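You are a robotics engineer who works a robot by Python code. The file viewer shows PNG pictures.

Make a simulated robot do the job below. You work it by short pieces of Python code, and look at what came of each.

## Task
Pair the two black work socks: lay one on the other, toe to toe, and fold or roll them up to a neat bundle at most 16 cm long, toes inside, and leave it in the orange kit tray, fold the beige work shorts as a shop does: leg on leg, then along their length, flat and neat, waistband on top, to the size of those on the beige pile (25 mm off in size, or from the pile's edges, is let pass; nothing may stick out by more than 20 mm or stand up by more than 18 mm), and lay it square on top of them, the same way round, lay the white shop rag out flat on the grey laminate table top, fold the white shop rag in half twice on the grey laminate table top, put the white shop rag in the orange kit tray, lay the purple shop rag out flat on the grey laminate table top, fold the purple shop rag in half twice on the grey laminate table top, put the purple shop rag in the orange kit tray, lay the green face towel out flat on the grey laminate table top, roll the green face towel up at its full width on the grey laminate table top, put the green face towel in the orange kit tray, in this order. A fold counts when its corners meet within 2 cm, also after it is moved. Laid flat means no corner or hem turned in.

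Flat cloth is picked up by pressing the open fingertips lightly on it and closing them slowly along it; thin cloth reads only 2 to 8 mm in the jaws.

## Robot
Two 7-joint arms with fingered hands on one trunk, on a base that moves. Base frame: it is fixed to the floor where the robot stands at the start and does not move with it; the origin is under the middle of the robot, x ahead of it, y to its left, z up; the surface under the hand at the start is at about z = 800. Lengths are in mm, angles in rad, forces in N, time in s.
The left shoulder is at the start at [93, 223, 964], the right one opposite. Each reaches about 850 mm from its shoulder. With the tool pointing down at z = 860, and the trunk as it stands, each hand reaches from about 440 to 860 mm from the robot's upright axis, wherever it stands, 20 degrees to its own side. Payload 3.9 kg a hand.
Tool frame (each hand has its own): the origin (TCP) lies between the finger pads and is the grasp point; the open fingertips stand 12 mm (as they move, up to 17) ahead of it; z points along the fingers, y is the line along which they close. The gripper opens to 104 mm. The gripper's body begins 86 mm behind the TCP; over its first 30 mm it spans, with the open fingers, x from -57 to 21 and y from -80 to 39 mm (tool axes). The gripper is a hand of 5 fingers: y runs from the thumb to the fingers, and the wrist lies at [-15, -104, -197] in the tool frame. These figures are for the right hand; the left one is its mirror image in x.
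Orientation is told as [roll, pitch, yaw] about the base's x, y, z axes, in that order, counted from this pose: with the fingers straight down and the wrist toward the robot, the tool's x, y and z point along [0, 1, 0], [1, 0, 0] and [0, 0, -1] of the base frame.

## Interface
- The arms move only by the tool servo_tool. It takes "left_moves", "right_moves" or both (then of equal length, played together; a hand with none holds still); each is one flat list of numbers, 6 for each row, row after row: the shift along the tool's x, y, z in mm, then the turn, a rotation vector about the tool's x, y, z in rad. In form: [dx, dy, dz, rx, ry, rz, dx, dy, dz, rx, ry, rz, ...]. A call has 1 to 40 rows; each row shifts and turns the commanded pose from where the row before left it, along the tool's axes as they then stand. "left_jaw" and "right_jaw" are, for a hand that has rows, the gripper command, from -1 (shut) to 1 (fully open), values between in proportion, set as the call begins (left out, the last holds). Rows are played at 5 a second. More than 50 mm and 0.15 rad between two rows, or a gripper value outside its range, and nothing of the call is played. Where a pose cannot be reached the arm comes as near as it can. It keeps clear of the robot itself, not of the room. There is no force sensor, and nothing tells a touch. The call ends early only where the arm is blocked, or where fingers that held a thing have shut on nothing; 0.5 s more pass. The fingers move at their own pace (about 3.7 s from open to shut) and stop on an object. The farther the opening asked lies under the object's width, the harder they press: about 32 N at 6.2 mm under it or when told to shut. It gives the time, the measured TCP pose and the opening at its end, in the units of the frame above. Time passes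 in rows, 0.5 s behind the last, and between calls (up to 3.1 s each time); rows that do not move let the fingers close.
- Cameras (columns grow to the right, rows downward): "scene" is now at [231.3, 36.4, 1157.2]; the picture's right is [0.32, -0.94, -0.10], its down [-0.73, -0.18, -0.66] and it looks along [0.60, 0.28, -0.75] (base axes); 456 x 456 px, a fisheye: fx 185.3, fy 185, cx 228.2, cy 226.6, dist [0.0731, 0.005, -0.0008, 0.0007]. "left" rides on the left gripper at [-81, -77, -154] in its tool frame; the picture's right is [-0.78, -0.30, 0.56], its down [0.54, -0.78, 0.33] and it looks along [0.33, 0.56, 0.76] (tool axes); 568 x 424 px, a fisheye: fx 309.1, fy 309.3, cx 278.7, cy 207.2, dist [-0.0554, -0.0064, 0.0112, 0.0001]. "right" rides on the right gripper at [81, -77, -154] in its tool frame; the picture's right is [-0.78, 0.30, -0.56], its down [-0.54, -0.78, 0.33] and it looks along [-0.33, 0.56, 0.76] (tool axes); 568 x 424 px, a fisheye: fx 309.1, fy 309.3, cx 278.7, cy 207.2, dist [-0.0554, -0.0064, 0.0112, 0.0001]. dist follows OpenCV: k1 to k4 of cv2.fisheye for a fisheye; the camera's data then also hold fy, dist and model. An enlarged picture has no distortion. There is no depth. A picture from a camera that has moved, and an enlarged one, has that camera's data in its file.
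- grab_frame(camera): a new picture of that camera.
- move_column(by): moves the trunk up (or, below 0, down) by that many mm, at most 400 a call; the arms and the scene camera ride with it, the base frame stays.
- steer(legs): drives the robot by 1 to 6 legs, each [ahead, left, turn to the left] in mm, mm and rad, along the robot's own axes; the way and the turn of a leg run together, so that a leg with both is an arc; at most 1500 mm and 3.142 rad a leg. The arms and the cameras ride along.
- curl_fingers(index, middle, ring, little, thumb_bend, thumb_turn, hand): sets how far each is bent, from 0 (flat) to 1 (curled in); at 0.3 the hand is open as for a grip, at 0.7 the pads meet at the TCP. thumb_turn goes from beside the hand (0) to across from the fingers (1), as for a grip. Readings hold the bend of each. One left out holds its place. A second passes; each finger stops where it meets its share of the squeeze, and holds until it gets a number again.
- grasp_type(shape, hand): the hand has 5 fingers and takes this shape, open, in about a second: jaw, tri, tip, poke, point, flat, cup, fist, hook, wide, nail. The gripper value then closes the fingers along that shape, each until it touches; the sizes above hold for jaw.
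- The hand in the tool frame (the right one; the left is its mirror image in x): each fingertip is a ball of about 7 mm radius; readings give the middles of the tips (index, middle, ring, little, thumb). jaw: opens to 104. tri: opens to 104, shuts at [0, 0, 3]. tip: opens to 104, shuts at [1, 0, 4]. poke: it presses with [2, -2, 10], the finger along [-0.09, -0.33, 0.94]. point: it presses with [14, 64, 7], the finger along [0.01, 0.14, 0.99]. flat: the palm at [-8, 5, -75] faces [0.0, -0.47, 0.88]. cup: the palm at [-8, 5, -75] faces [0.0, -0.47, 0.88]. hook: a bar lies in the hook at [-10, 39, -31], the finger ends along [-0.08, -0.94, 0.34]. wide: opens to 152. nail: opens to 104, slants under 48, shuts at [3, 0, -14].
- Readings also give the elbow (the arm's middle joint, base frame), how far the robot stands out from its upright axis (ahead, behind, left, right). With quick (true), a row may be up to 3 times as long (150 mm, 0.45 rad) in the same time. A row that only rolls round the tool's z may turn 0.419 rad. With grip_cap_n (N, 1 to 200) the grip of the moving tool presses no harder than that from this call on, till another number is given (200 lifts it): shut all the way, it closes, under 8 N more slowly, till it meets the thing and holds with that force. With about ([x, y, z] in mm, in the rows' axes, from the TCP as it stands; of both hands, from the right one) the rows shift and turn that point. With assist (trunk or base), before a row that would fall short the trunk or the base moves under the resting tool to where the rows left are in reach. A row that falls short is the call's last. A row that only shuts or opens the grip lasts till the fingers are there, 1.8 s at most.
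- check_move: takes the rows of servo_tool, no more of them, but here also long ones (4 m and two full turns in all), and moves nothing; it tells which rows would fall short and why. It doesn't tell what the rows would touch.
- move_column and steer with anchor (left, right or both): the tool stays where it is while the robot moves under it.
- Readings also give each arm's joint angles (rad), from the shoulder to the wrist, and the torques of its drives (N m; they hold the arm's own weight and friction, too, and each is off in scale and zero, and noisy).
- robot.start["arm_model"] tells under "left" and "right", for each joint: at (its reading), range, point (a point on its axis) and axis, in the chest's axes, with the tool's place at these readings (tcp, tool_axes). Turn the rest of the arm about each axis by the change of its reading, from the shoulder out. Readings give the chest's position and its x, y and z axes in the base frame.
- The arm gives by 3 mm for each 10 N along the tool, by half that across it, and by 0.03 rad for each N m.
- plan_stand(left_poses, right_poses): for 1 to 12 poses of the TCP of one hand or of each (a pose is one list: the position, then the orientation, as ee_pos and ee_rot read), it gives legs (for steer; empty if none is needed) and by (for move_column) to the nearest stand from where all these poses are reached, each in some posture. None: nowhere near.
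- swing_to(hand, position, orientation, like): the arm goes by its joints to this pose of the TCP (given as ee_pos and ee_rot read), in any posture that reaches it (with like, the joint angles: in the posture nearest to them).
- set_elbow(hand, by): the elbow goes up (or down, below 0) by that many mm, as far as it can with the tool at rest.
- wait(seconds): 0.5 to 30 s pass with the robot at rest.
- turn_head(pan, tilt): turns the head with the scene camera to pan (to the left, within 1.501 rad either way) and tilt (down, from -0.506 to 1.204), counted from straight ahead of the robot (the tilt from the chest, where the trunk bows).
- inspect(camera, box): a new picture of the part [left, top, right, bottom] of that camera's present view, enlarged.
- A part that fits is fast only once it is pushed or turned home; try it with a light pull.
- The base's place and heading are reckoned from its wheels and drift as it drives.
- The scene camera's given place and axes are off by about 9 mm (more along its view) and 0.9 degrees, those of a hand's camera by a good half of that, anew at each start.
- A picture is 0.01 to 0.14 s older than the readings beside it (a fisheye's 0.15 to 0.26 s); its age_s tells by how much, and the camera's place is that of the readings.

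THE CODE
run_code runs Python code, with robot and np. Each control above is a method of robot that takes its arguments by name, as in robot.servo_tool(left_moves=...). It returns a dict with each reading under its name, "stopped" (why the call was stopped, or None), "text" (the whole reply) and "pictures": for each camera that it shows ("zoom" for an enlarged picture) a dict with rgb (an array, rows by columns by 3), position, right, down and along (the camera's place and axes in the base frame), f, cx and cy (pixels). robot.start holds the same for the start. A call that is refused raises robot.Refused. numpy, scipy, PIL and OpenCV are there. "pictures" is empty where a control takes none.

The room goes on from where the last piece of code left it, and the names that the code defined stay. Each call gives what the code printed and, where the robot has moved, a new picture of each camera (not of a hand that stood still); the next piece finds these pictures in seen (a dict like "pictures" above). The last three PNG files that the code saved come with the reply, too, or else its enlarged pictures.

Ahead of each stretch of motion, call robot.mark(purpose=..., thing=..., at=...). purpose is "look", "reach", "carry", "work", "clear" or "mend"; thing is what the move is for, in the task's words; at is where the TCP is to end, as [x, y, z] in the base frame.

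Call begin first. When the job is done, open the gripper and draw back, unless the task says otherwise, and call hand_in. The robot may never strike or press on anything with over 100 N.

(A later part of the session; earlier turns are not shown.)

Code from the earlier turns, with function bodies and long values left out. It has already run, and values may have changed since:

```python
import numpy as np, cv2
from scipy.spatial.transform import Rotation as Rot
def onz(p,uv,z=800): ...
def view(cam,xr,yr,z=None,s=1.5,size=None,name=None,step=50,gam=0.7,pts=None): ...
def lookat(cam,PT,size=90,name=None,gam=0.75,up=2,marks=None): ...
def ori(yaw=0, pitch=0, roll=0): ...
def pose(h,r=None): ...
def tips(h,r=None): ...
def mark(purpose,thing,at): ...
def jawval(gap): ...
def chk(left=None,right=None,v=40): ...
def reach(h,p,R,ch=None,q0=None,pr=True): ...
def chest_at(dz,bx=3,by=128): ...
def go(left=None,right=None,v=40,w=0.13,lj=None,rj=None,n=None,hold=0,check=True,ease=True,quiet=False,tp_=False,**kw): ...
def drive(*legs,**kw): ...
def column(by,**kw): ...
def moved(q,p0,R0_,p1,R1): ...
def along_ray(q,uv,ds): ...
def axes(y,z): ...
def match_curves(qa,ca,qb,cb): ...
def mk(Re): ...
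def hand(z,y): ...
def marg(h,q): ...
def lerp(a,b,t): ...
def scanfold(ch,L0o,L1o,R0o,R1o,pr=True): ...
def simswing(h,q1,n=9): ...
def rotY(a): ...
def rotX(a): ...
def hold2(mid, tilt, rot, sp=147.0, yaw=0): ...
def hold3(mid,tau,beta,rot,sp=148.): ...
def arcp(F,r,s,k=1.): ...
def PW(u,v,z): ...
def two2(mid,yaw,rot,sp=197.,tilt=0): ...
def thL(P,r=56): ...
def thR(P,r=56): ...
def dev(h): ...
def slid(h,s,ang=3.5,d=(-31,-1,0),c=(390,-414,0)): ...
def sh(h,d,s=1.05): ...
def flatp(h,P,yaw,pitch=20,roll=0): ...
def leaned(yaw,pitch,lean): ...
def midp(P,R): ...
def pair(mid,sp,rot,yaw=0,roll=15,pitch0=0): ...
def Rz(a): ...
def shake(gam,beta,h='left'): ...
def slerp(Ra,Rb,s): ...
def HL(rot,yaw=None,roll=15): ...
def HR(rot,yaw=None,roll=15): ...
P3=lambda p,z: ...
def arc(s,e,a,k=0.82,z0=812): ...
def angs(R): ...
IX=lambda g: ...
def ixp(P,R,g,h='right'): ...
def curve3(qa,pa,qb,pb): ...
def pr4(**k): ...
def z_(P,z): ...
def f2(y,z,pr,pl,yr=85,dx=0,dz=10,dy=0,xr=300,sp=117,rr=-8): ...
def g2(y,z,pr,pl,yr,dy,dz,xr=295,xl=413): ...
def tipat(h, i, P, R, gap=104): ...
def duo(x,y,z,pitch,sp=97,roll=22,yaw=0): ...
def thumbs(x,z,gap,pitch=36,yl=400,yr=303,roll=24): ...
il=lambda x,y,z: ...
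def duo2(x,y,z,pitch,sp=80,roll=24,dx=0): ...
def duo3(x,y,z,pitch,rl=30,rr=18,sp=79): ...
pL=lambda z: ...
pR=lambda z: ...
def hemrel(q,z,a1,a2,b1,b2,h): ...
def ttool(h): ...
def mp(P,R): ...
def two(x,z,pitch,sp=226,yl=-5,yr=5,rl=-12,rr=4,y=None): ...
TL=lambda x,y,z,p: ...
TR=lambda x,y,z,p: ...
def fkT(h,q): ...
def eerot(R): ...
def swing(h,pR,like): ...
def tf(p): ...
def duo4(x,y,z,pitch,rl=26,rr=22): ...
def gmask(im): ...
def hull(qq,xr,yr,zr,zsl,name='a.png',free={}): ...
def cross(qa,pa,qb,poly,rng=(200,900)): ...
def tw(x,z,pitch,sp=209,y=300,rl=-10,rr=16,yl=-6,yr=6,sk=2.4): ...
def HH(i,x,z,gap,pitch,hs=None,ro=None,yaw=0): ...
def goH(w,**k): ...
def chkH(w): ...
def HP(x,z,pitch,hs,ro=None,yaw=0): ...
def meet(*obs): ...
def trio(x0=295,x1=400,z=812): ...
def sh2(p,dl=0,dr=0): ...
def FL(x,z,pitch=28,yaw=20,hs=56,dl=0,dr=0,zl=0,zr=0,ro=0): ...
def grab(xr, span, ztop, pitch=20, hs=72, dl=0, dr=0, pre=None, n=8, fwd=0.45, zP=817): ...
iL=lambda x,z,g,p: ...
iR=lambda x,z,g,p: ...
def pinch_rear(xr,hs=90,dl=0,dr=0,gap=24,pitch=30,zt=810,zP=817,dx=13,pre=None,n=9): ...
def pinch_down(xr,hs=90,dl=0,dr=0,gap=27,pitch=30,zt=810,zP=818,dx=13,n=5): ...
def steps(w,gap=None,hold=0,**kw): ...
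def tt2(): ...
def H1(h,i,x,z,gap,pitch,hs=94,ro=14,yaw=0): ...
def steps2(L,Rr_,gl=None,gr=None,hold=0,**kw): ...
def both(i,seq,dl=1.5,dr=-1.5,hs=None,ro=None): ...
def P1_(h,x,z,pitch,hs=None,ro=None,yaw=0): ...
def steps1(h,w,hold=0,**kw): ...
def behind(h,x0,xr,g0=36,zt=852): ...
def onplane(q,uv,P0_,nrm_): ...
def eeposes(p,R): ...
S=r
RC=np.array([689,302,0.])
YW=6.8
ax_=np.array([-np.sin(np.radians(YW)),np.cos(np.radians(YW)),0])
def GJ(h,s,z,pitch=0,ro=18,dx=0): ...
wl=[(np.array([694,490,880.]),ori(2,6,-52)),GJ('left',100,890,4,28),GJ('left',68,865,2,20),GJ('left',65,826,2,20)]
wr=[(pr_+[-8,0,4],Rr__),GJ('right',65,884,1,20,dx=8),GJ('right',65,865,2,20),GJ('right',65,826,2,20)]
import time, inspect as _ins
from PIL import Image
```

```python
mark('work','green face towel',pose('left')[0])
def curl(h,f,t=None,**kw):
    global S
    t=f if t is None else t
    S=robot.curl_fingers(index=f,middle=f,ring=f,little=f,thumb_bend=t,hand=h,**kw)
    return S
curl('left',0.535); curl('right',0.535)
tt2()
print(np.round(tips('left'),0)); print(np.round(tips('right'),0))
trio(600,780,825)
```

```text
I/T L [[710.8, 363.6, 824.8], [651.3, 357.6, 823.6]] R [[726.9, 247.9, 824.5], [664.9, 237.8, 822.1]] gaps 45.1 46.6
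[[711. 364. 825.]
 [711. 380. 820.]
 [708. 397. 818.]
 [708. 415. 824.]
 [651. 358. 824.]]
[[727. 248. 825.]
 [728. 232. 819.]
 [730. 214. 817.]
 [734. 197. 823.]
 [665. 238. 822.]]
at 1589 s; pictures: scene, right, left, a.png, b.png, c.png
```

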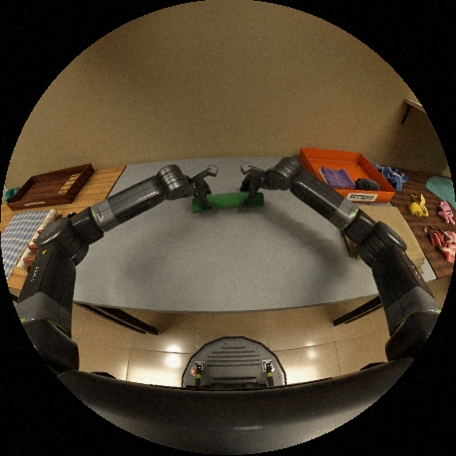

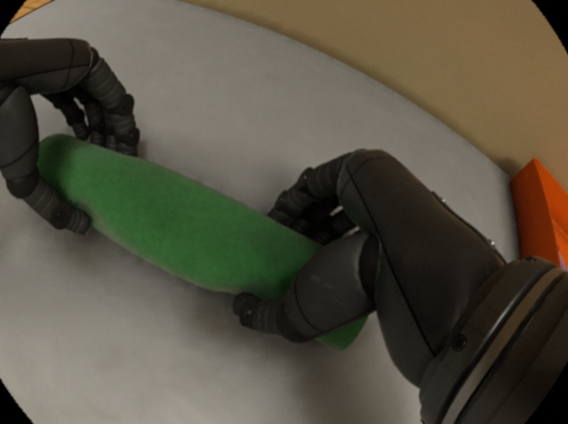

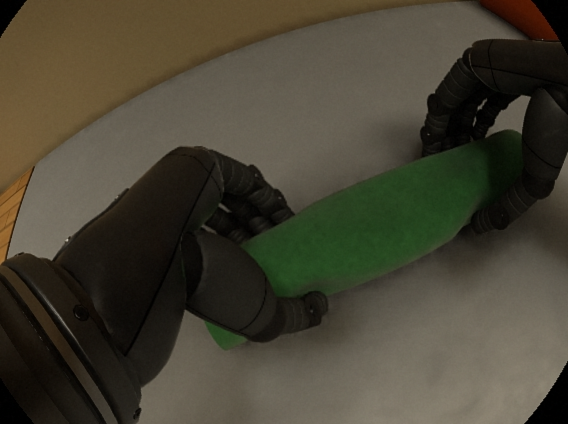

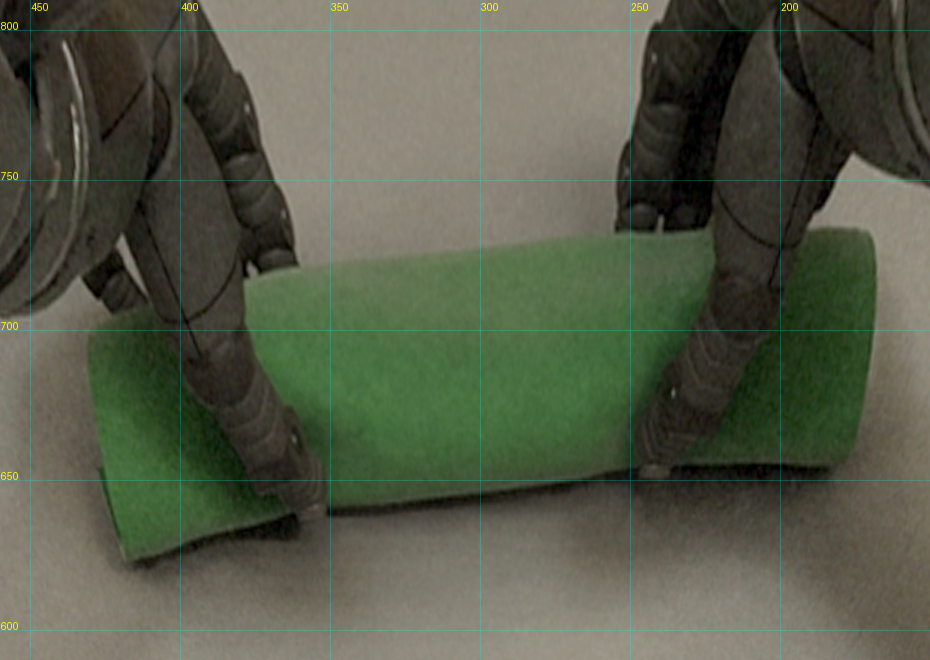

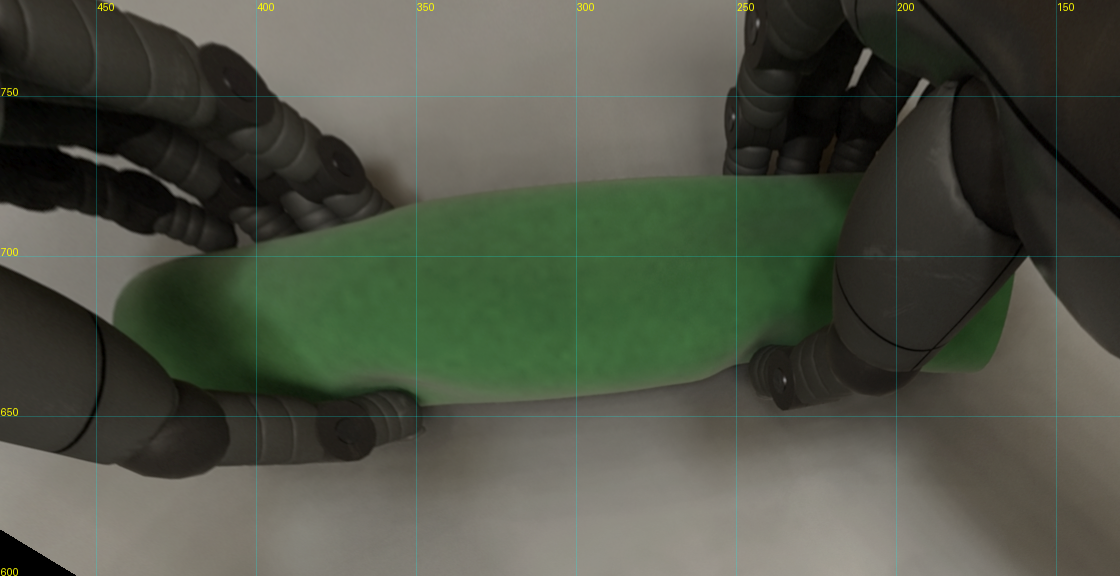

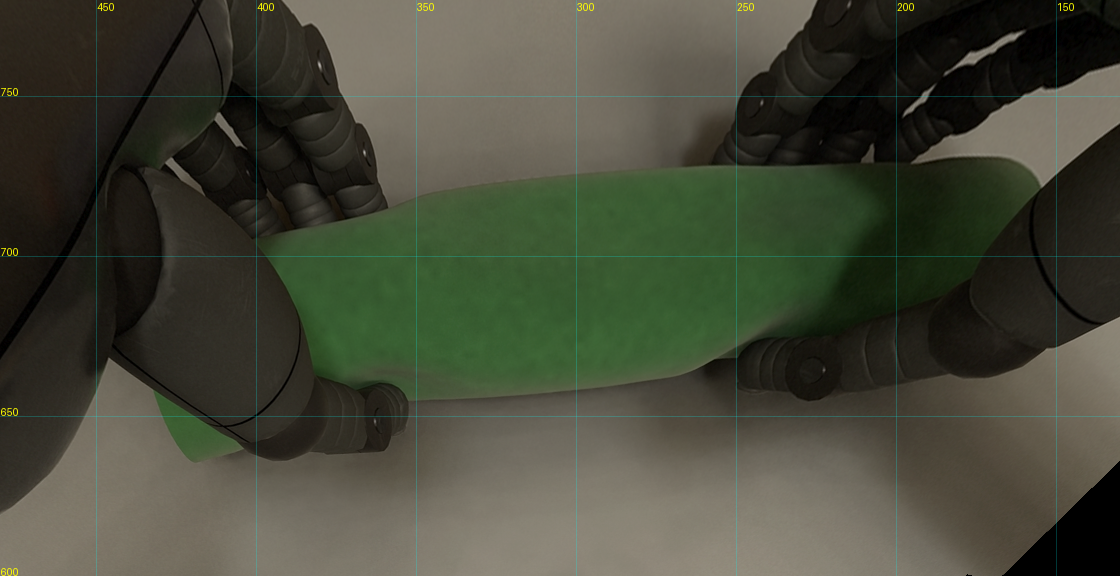

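```python
mark('clear','green face towel',pose('right')[0])
curl('right',0.36,0.44); curl('left',0.36,0.44)
tt2()
trio(600,780,825)
```

```text
I/T L [[732.4, 366.0, 825.7], [640.7, 358.1, 822.5]] R [[746.4, 249.9, 825.5], [655.5, 235.9, 822.6]] gaps 78.8 78.7
at 1591 s; pictures: scene, right, left, a.png, b.png, c.png
```

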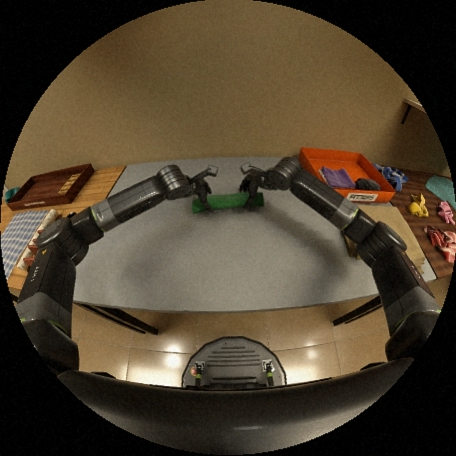

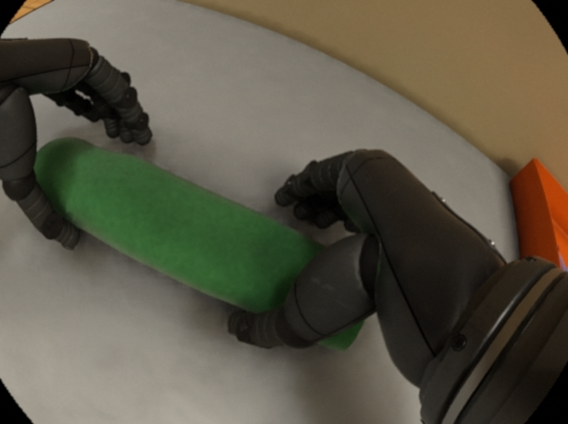

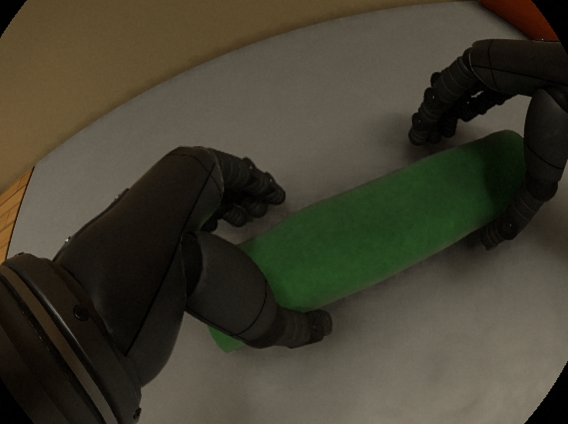

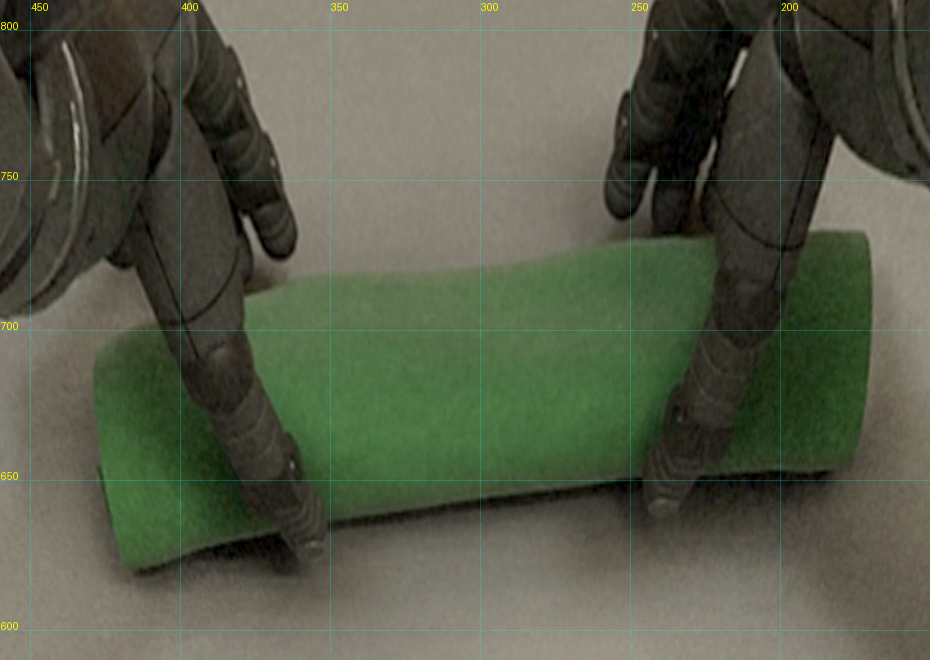

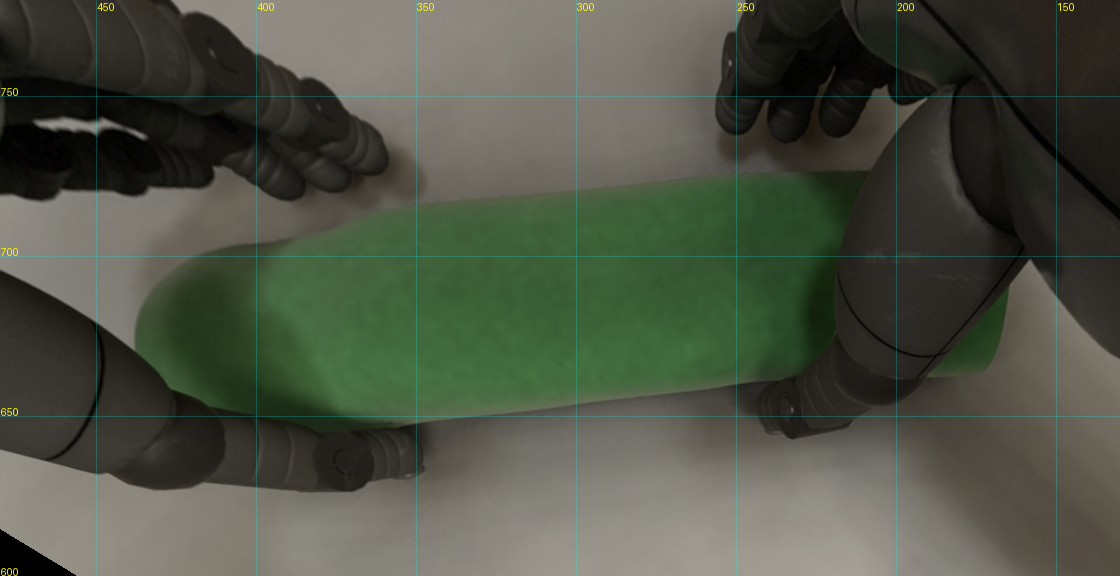

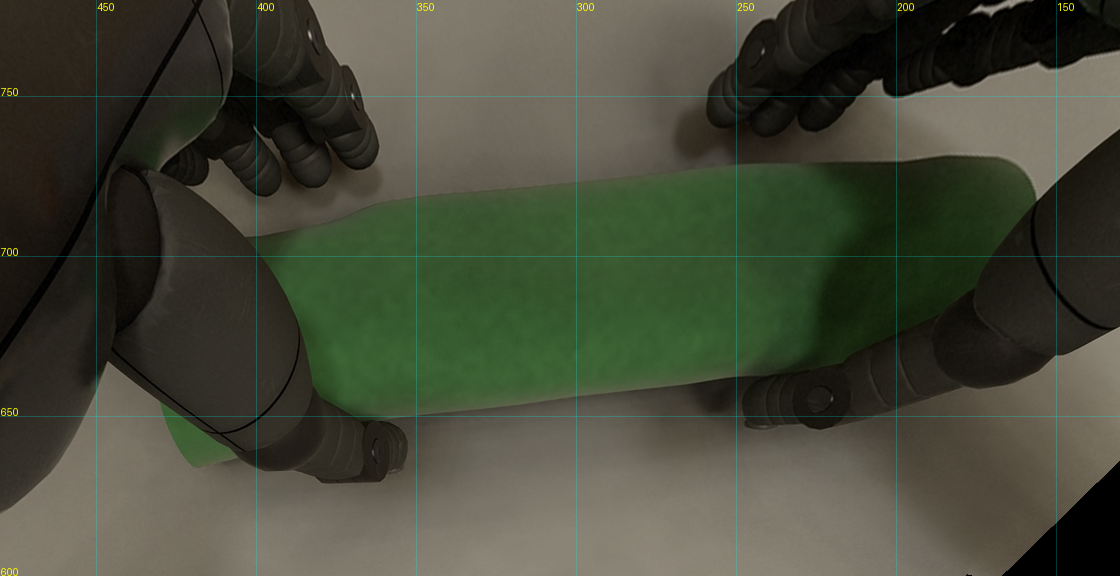

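```python
def chest_h(dz,bx,by,hd):
    f=dz/150.; Rz_=Rot.from_euler('z',np.radians(hd)).as_matrix()
    return np.array([bx,by,0])+Rz_@np.array([58.5-64.8*f,0,975+162*f]), Rz_@Rot.from_euler('y',0.297-0.226*f).as_matrix()
print([j['range'] for j in robot.start['arm_model']['left']['joints']] if 'joints' in robot.start['arm_model']['left'] else robot.start['arm_model']['left'])
for (bx,by,hd) in ((80,-150,-30),(90,-150,-40),(85,-170,-45),(90,-130,-45),(80,-170,-55)):
    for ro in (0,8):
        for pt in (-20,):
            print(bx,by,hd,'roll',ro,'pitch',pt,end='  ')
            reach('left',np.array([830,-120,838.]),ori(-90,pt,ro),ch=chest_h(100,bx,by,hd))
print('grasp')
for ro in (0,8):
    reach('left',np.array([684,287,824.]),ori(6.8,12,ro))
```

```text
{'at': [0.88122, 1.86628, 0.3838, 2.04727, 1.98182, -1.70606, 0.5702], 'range': [[-1.15192, 2.96706], [-0.40143, 2.56563], [-2.56563, 2.56563], [0.03491, 2.51327], [-2.86234, 2.86234], [-2.00713, 2.00713], [-3.00197, 3.00197]], 'point': [[38.6, 151.5, 0.7], [38.5, 221.0, 0.8], [16.4, 314.9, 19.2], [-29.1, 532.0, 80.9], [6.7, 496.0, 165.7], [85.0, 385.6, 320.5], [129.5, 385.7, 288.2]], 'axis': [[0.0006, -1.0, -0.0021], [0.6353, -0.0012, 0.7723], [0.2255, -0.9562, -0.1869], [0.9228, 0.2711, -0.2738], [-0.381, 0.5369, -0.7527], [-0.3163, -0.8407, -0.4396], [-0.8095, -0.0024, 0.5872]], 'slides': [False, False, False, False, False, False, False], 'tcp': [242.7, 371.2, 162.5], 'tool_axes': [[-0.0007, 1.0, 0.0031], [0.9561, -0.0002, 0.2931], [0.2931, 0.0032, -0.9561]]}
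80 -150 -30 roll 0 pitch -20  left [ 830. -120.  838.] [-90. -20.   0.] q [ 1.6   0.61 -1.27  0.55  1.59 -1.48 -1.13] err 0.0 0.0 el [ 564.   24. 1052.]
80 -150 -30 roll 8 pitch -20  left [ 830. -120.  838.] [-90. -20.   8.] q [ 1.56  0.74 -1.29  0.85  1.55 -1.37 -1.04] err 0.0 0.0 el [ 559.   68. 1045.]
90 -150 -40 roll 0 pitch -20  left [ 830. -120.  838.] [-90. -20.   0.] q [ 1.54  1.02 -1.31  0.96  1.68 -1.43 -0.96] err 0.0 0.0 el [ 588.   72. 1051.]
90 -150 -40 roll 8 pitch -20  left [ 830. -120.  838.] [-90. -20.   8.] q [ 1.49  1.1  -1.26  1.16  1.59 -1.34 -0.92] err 0.0 0.0 el [ 580.   98. 1047.]
85 -170 -45 roll 0 pitch -20  left [ 830. -120.  838.] [-90. -20.   0.] q [ 1.48  1.2  -1.26  1.03  1.7  -1.43 -0.98] err 0.0 0.0 el [ 585.   66. 1053.]
85 -170 -45 roll 8 pitch -20  left [ 830. -120.  838.] [-90. -20.   8.] q [ 1.39  1.28 -1.18  1.22  1.62 -1.33 -0.95] err 0.0 0.0 el [ 574.   91. 1050.]
90 -130 -45 roll 0 pitch -20  left [ 830. -120.  838.] [-90. -20.   0.] q [ 1.5   1.14 -1.29  1.04  1.68 -1.42 -0.91] err 0.0 0.0 el [ 597.   85. 1051.]
90 -130 -45 roll 8 pitch -20  left [ 830. -120.  838.] [-90. -20.   8.] q [ 1.44  1.21 -1.22  1.22  1.59 -1.32 -0.87] err 0.0 0.0 el [ 588.  109. 1048.]
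80 -170 -55 roll 0 pitch -20  left [ 830. -120.  838.] [-90. -20.   0.] q [ 1.13  1.48 -0.97  1.13  1.77 -1.4  -1.  ] err 0.0 0.0 el [ 583.   63. 1063.]
80 -170 -55 roll 8 pitch -20  left [ 830. -120.  838.] [-90. -20.   8.] q [ 0.57  1.58 -0.51  1.3   1.77 -1.22 -0.99] err 0.0 0.0 el [ 571.   86. 1080.]
grasp
left [684. 287. 824.] [ 7. 12.  0.] q [ 1.44  0.22 -1.47  1.43  0.48 -1.38  1.39] err 0.0 0.0 el [409. 558. 998.]
left [684. 287. 824.] [ 7. 12.  8.] q [ 1.51  0.14 -1.56  1.35  0.52 -1.46  1.37] err 0.0 0.0 el [ 416.  532. 1016.]
at 1591 s; pictures: none, as the robot has not moved
```

```python
PG=np.array([689,287,824.5]); RG=ori(6.8,12,3)
wl=[(np.array([679,362,831.]),ori(6.8,3,-19)),(np.array([684,325,836.]),ori(6.8,8,-8)),(np.array([688,292,830.]),ori(6.8,11.5,2)),(PG,RG)]
wr=[(np.array([693,237,850.]),ori(6.8,2,20)),(np.array([685,220,900.]),ori(6.8,2,20)),(np.array([580,110,985.]),ori(10,8,15)),(np.array([470,40,1020.]),ori(15,15,10))]
print(chk(left=wl,right=wr)['text'])
for p,R in wr: reach('right',p,R)
for p,R in wl: reach('left',p,R)
```

```text
every row is in reach
left fingertips at the last pose, as now bent (base frame): [[597.0, 524.0, 831.0], [589.0, 539.0, 832.0], [582.0, 554.0, 836.0], [571.0, 564.0, 853.0], [514.0, 485.0, 812.0]]
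right fingertips at the last pose, as now bent (base frame): [[465.0, 233.0, 1030.0], [475.0, 219.0, 1027.0], [486.0, 205.0, 1028.0], [493.0, 189.0, 1041.0], [393.0, 179.0, 1006.0]]
right [693. 237. 850.] [ 7.  2. 20.] q [ 1.36  0.49 -1.21  1.44  0.96 -1.02  0.94] err 0.0 0.0 el [389. -78. 986.]
right [685. 220. 900.] [ 7.  2. 20.] q [ 1.48  0.56 -1.24  1.51  1.07 -1.07  0.96] err 0.0 0.0 el [ 388.  -98. 1022.]
right [580. 110. 985.] [10.  8. 15.] q [ 1.63  1.03 -1.23  2.02  1.23 -1.14  0.94] err 0.0 0.0 el [ 292. -213. 1072.]
right [ 470.   40. 1020.] [15. 15. 10.] q [ 1.44  1.48 -0.88  2.37  1.41 -1.08  0.77] err 0.0 0.0 el [ 157. -268. 1079.]
left [679. 362. 831.] [  7.   3. -19.] q [ 1.31  0.54 -1.23  1.58  0.73 -1.11  1.25] err 0.0 0.0 el [364. 659. 975.]
left [684. 325. 836.] [ 7.  8. -8.] q [ 1.42  0.38 -1.38  1.53  0.6  -1.26  1.34] err 0.0 0.0 el [394. 611. 997.]
left [688. 292. 830.] [ 7. 12.  2.] q [ 1.48  0.21 -1.49  1.41  0.52 -1.39  1.37] err 0.0 0.0 el [ 412.  555. 1010.]
left [689. 287. 824.] [ 7. 12.  3.] q [ 1.46  0.18 -1.49  1.38  0.49 -1.4   1.37] err 0.0 0.0 el [ 412.  546. 1005.]
at 1591 s; pictures: scene
```

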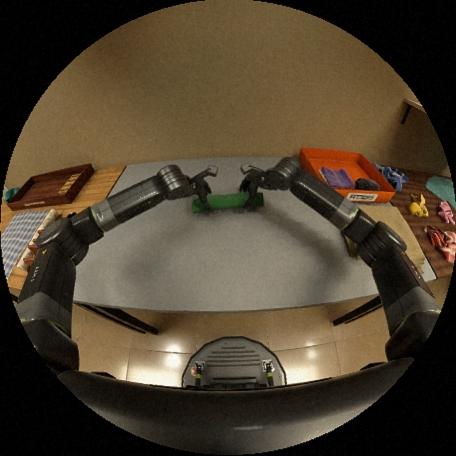

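```python
wr[-1]=(np.array([510,45,1020.]),ori(15,15,10))
mark('reach','green face towel',PG)
go(left=wl,right=wr,lj=1,rj=1,n=16,hold=2)
tt2(); print(np.round(tips('left'),0))
trio(600,780,822)
```

```text
t 1595.6 stopped None baseT [ 49. 280.] 0.02
  left [688.5 287.6 824.4] ypr [ 7.1 12.1  3. ] gap 98.3 q [ 1.52  0.18 -1.57  1.39  0.54 -1.38  1.42] el [ 414.  549. 1020.]
  right [ 509.2   44.5 1019.6] ypr [14.6 15.1 10.2] gap 97.0 q [ 1.34  1.33 -0.79  2.26  1.34 -1.14  0.75] el [ 197. -256. 1061.]
I/T L [[745.2, 288.7, 833.3], [631.6, 280.3, 810.1]] R [[564.0, 65.2, 1033.3], [454.3, 31.1, 1003.4]] gaps 98.3 97.0
[[745. 289. 833.]
 [745. 306. 834.]
 [743. 322. 838.]
 [732. 336. 856.]
 [632. 280. 810.]]
at 1599 s; pictures: scene, right, left, a.png, b.png, c.png
```

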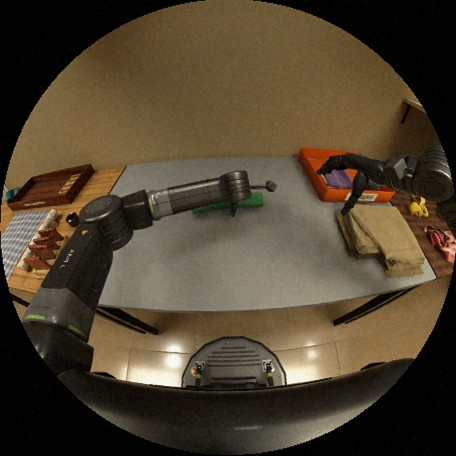

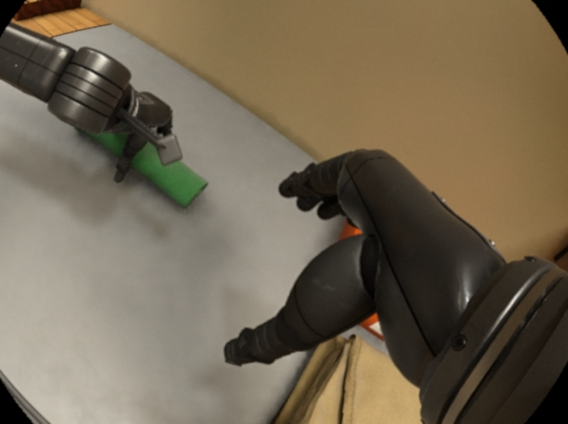

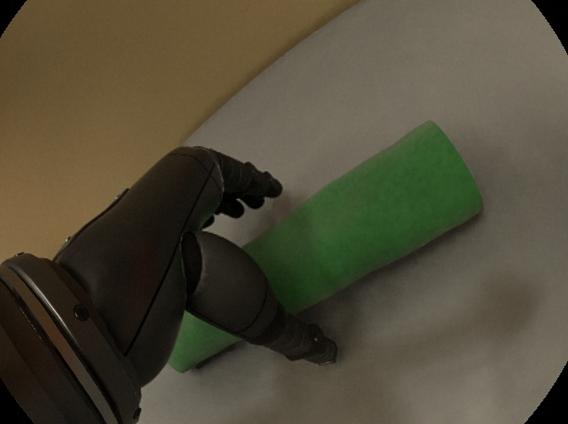

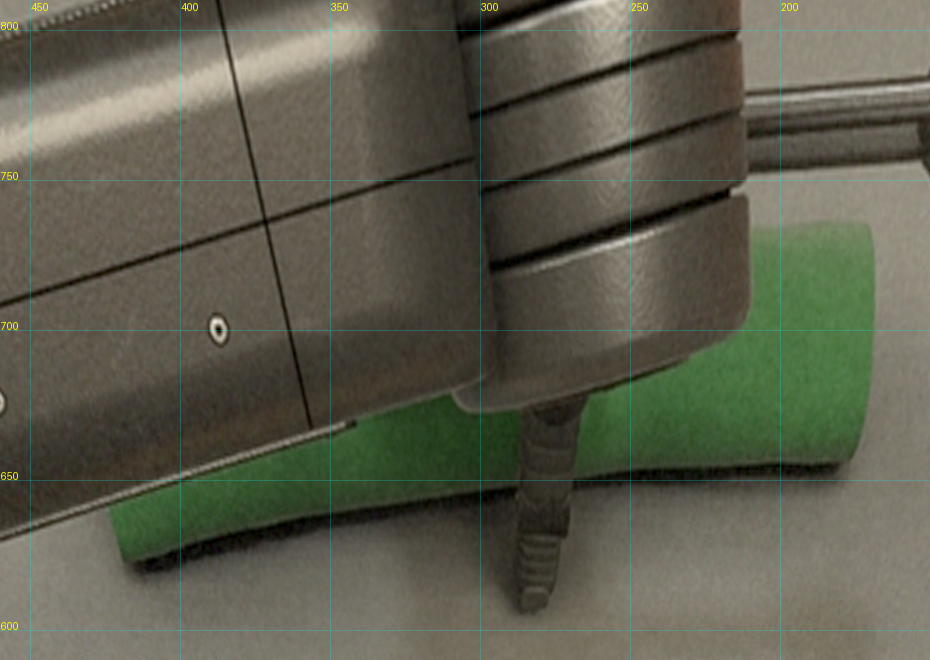

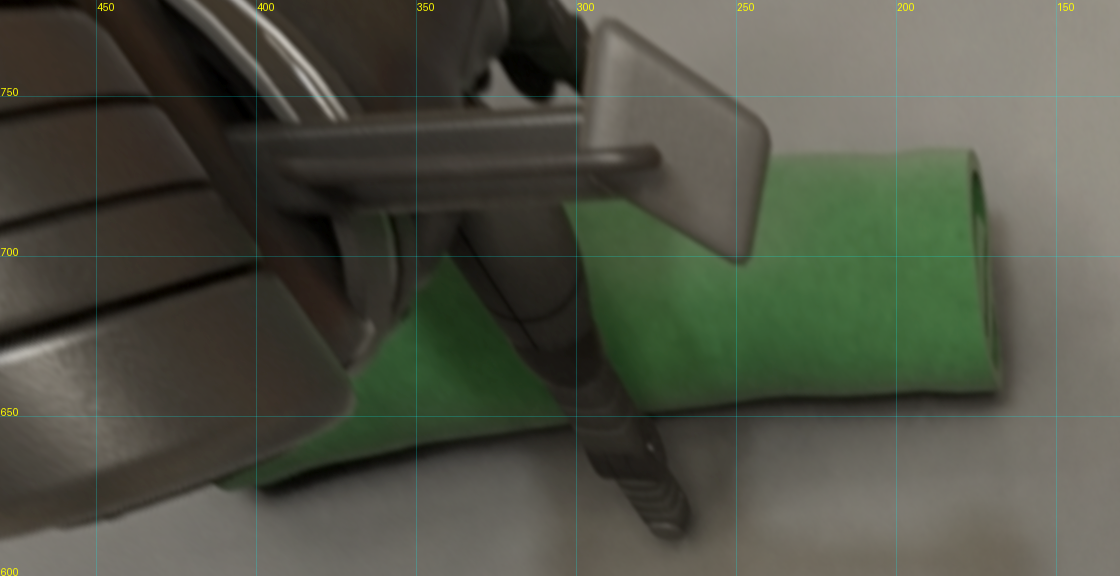

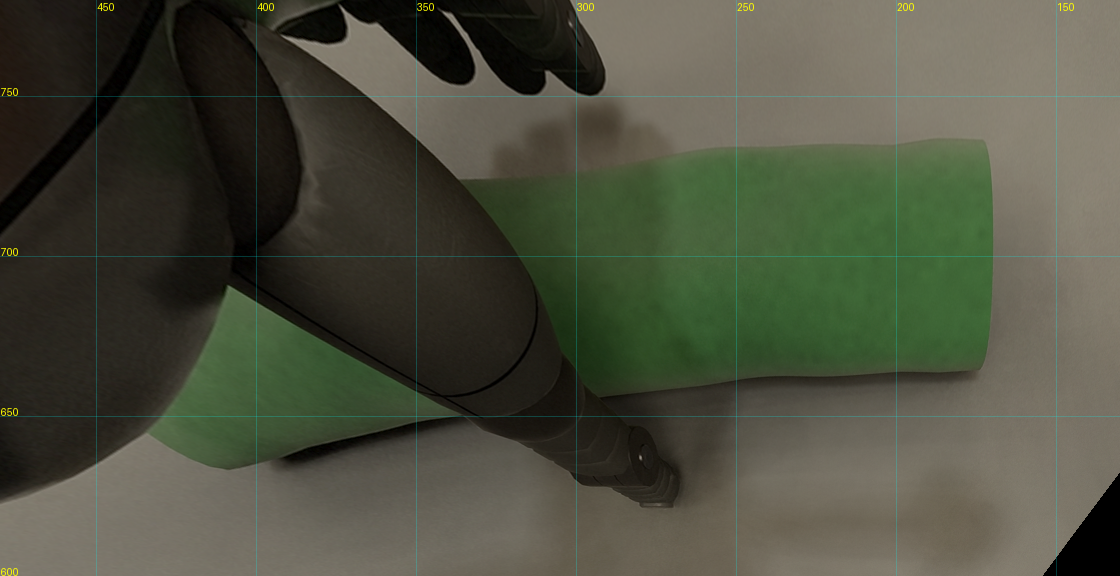

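```python
q=lookat('right',(697,174,818),size=60,name='a.png',up=2)
q2=lookat('left',(700,290,820),size=170,name='b.png',up=2)
```

```text
at 1602 s; pictures: a.png, b.png
```

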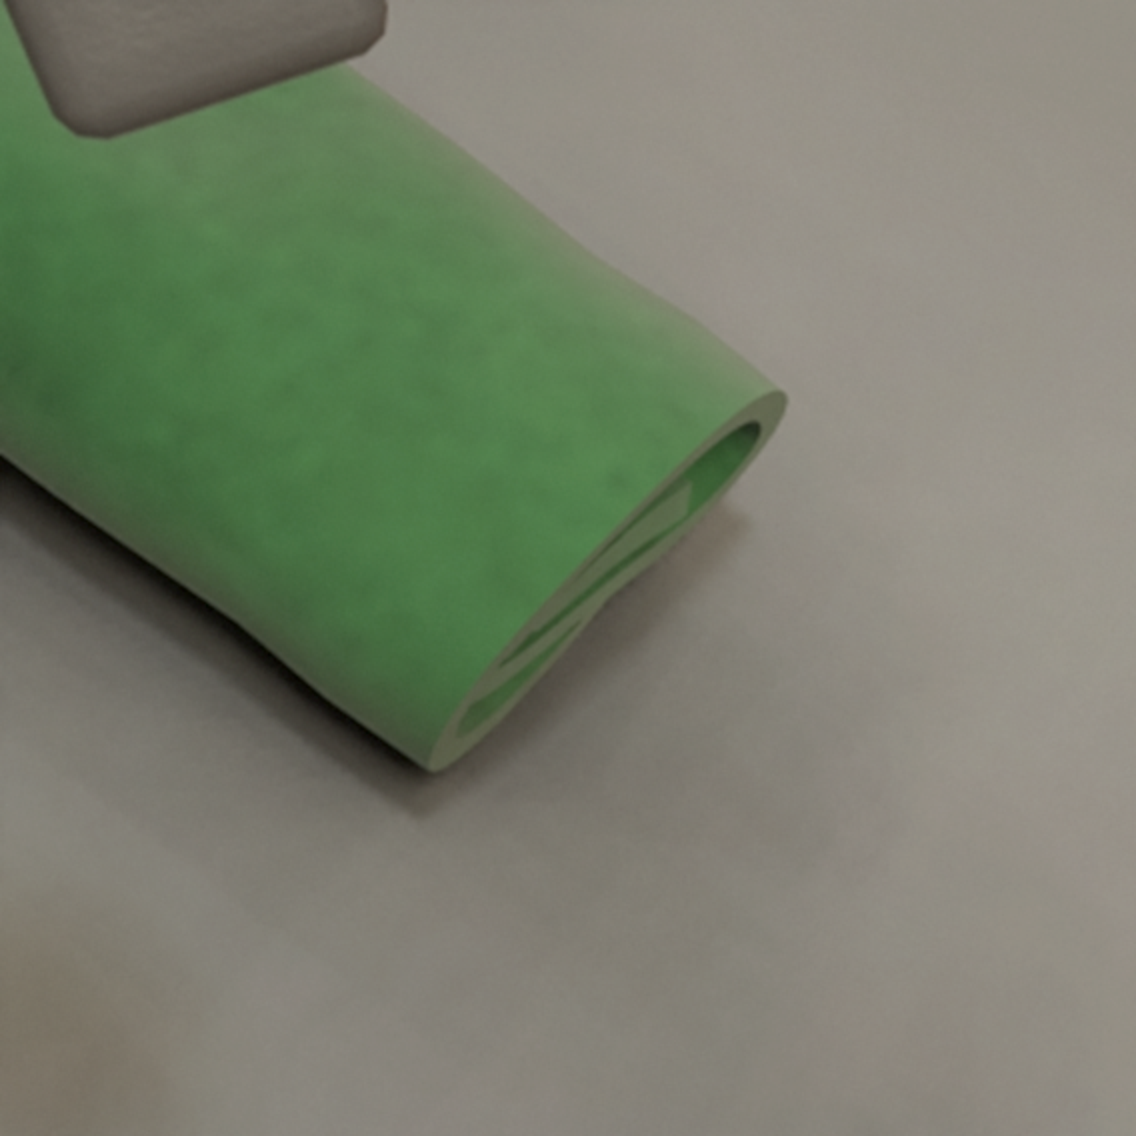

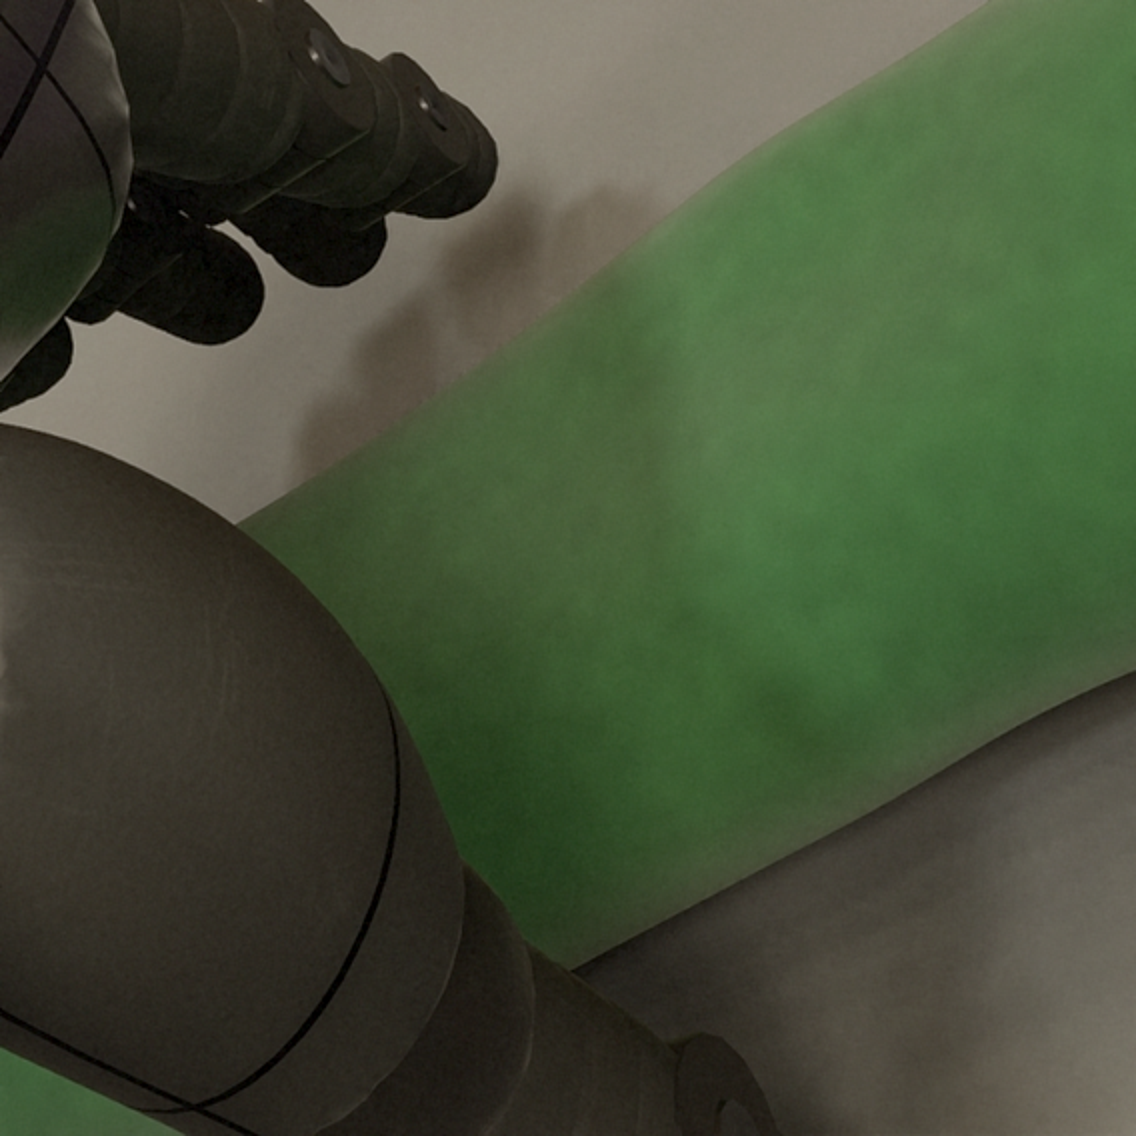

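```python
mark('reach','green face towel',(689,287,821))
go(left=[(np.array([689,287,821.]),ori(6.8,9,2))],lj=jawval(80),n=3)
curl('left',0.585)
tt2(); print(np.round(tips('left'),0))
trio(600,780,822)
```

```text
t 1603.5 stopped None baseT [ 49. 280.] 0.02
  left [688.7 287.6 820.8] ypr [6.8 9.3 2.2] gap 78.3 q [ 1.53  0.19 -1.57  1.36  0.61 -1.35  1.4 ] el [ 415.  550. 1023.]
I/T L [[712.5, 285.1, 820.2], [664.7, 282.1, 813.5]] R [[564.0, 65.2, 1033.2], [454.3, 31.1, 1003.3]] gaps 33.5 97.0
[[713. 285. 820.]
 [711. 302. 821.]
 [707. 318. 825.]
 [706. 333. 838.]
 [665. 282. 813.]]
at 1608 s; pictures: scene, left, a.png, b.png, c.png
```

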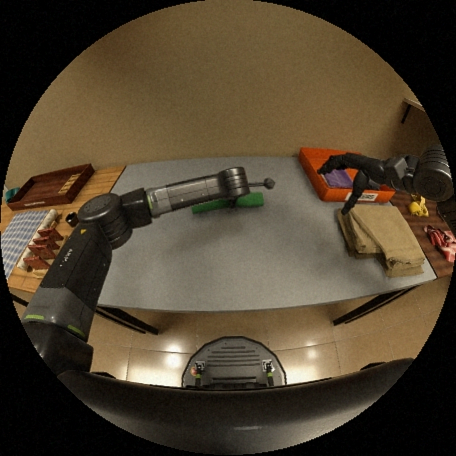

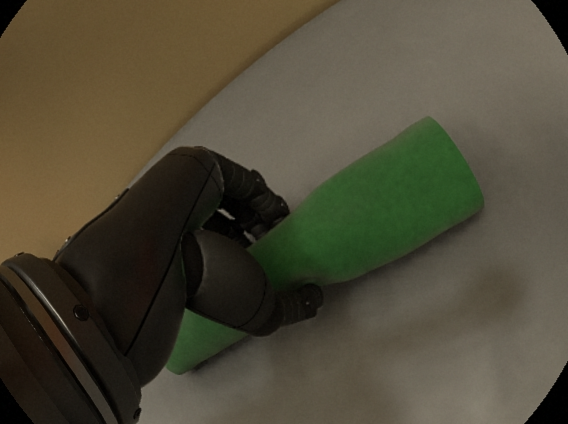

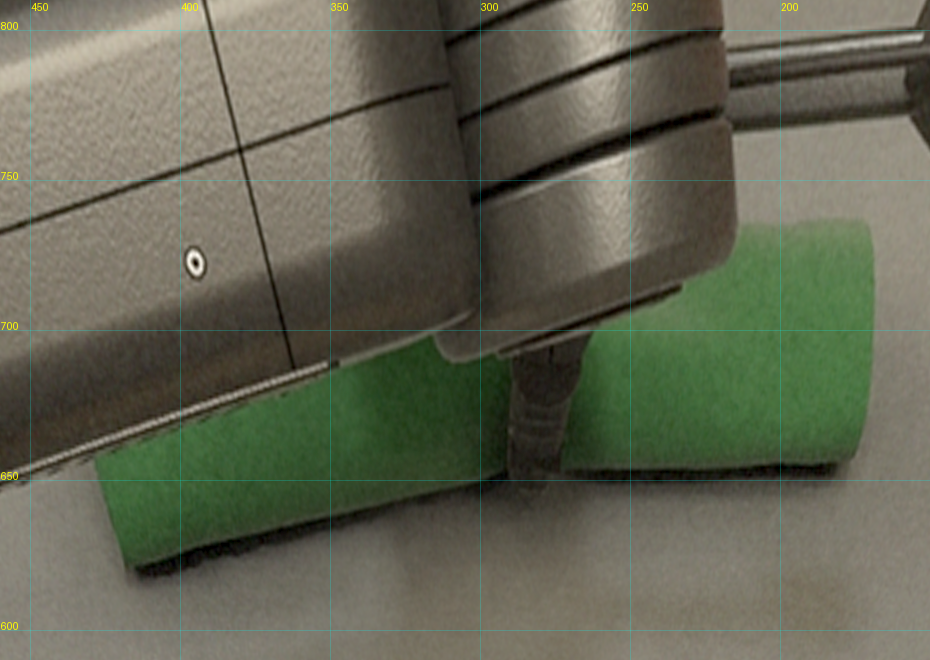

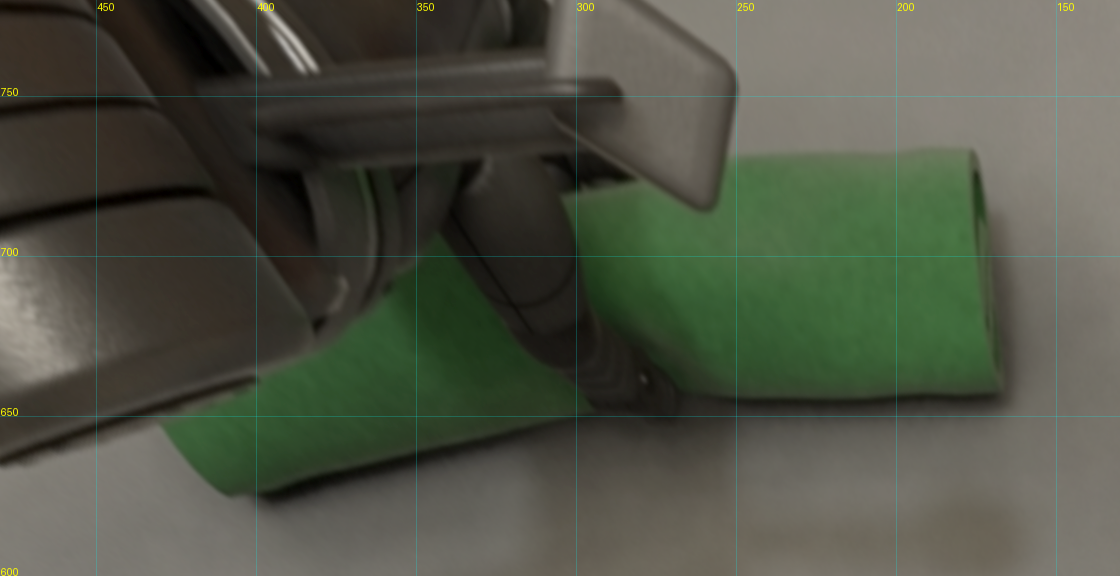

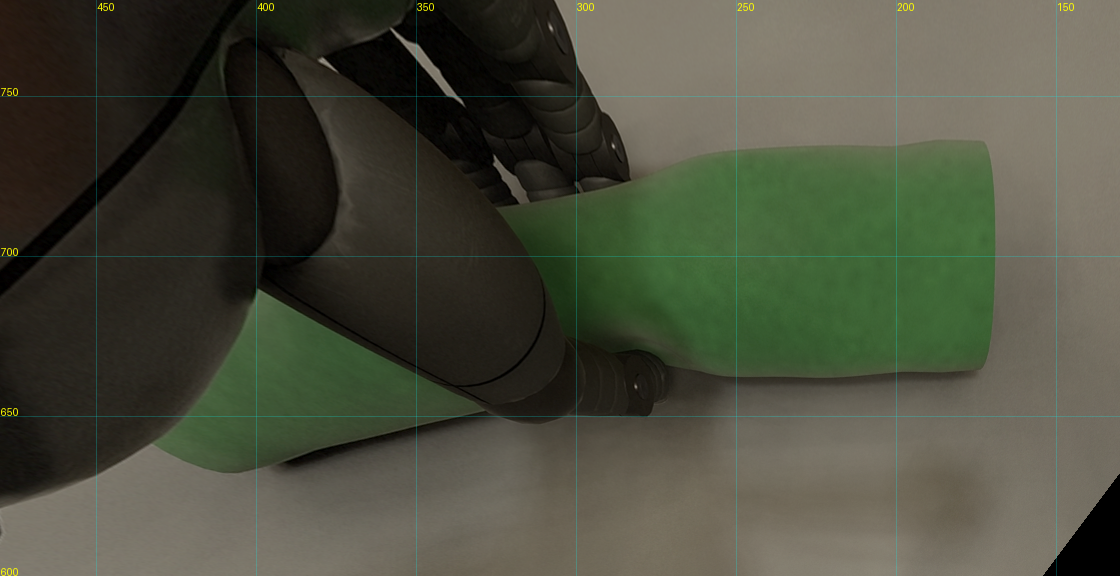

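```python
mark('carry','green face towel',(686,287,862))
go(left=[(np.array([686,287,862.]),ori(6.8,7,2))],n=7,hold=3)
tt2(); print(np.round(tips('left'),0))
q=lookat('right',(685,260,845),size=170,name='a.png',up=2)
q2=lookat('scene',(685,300,845),size=100,name='b.png',up=2)
```

```text
t 1610.8 stopped None baseT [ 49. 280.] 0.02
  left [685.8 287.7 861.7] ypr [6.8 7.4 2.1] gap 32.5 q [ 1.58  0.19 -1.5   1.38  0.69 -1.41  1.33] el [ 417.  552. 1042.]
I/T L [[709.6, 285.1, 860.2], [661.6, 282.0, 855.1]] R [[564.0, 65.2, 1033.2], [454.3, 31.1, 1003.3]] gaps 32.5 97.0
[[710. 285. 860.]
 [708. 302. 861.]
 [705. 318. 865.]
 [703. 333. 878.]
 [662. 282. 855.]]
at 1612 s; pictures: scene, left, a.png, b.png
```

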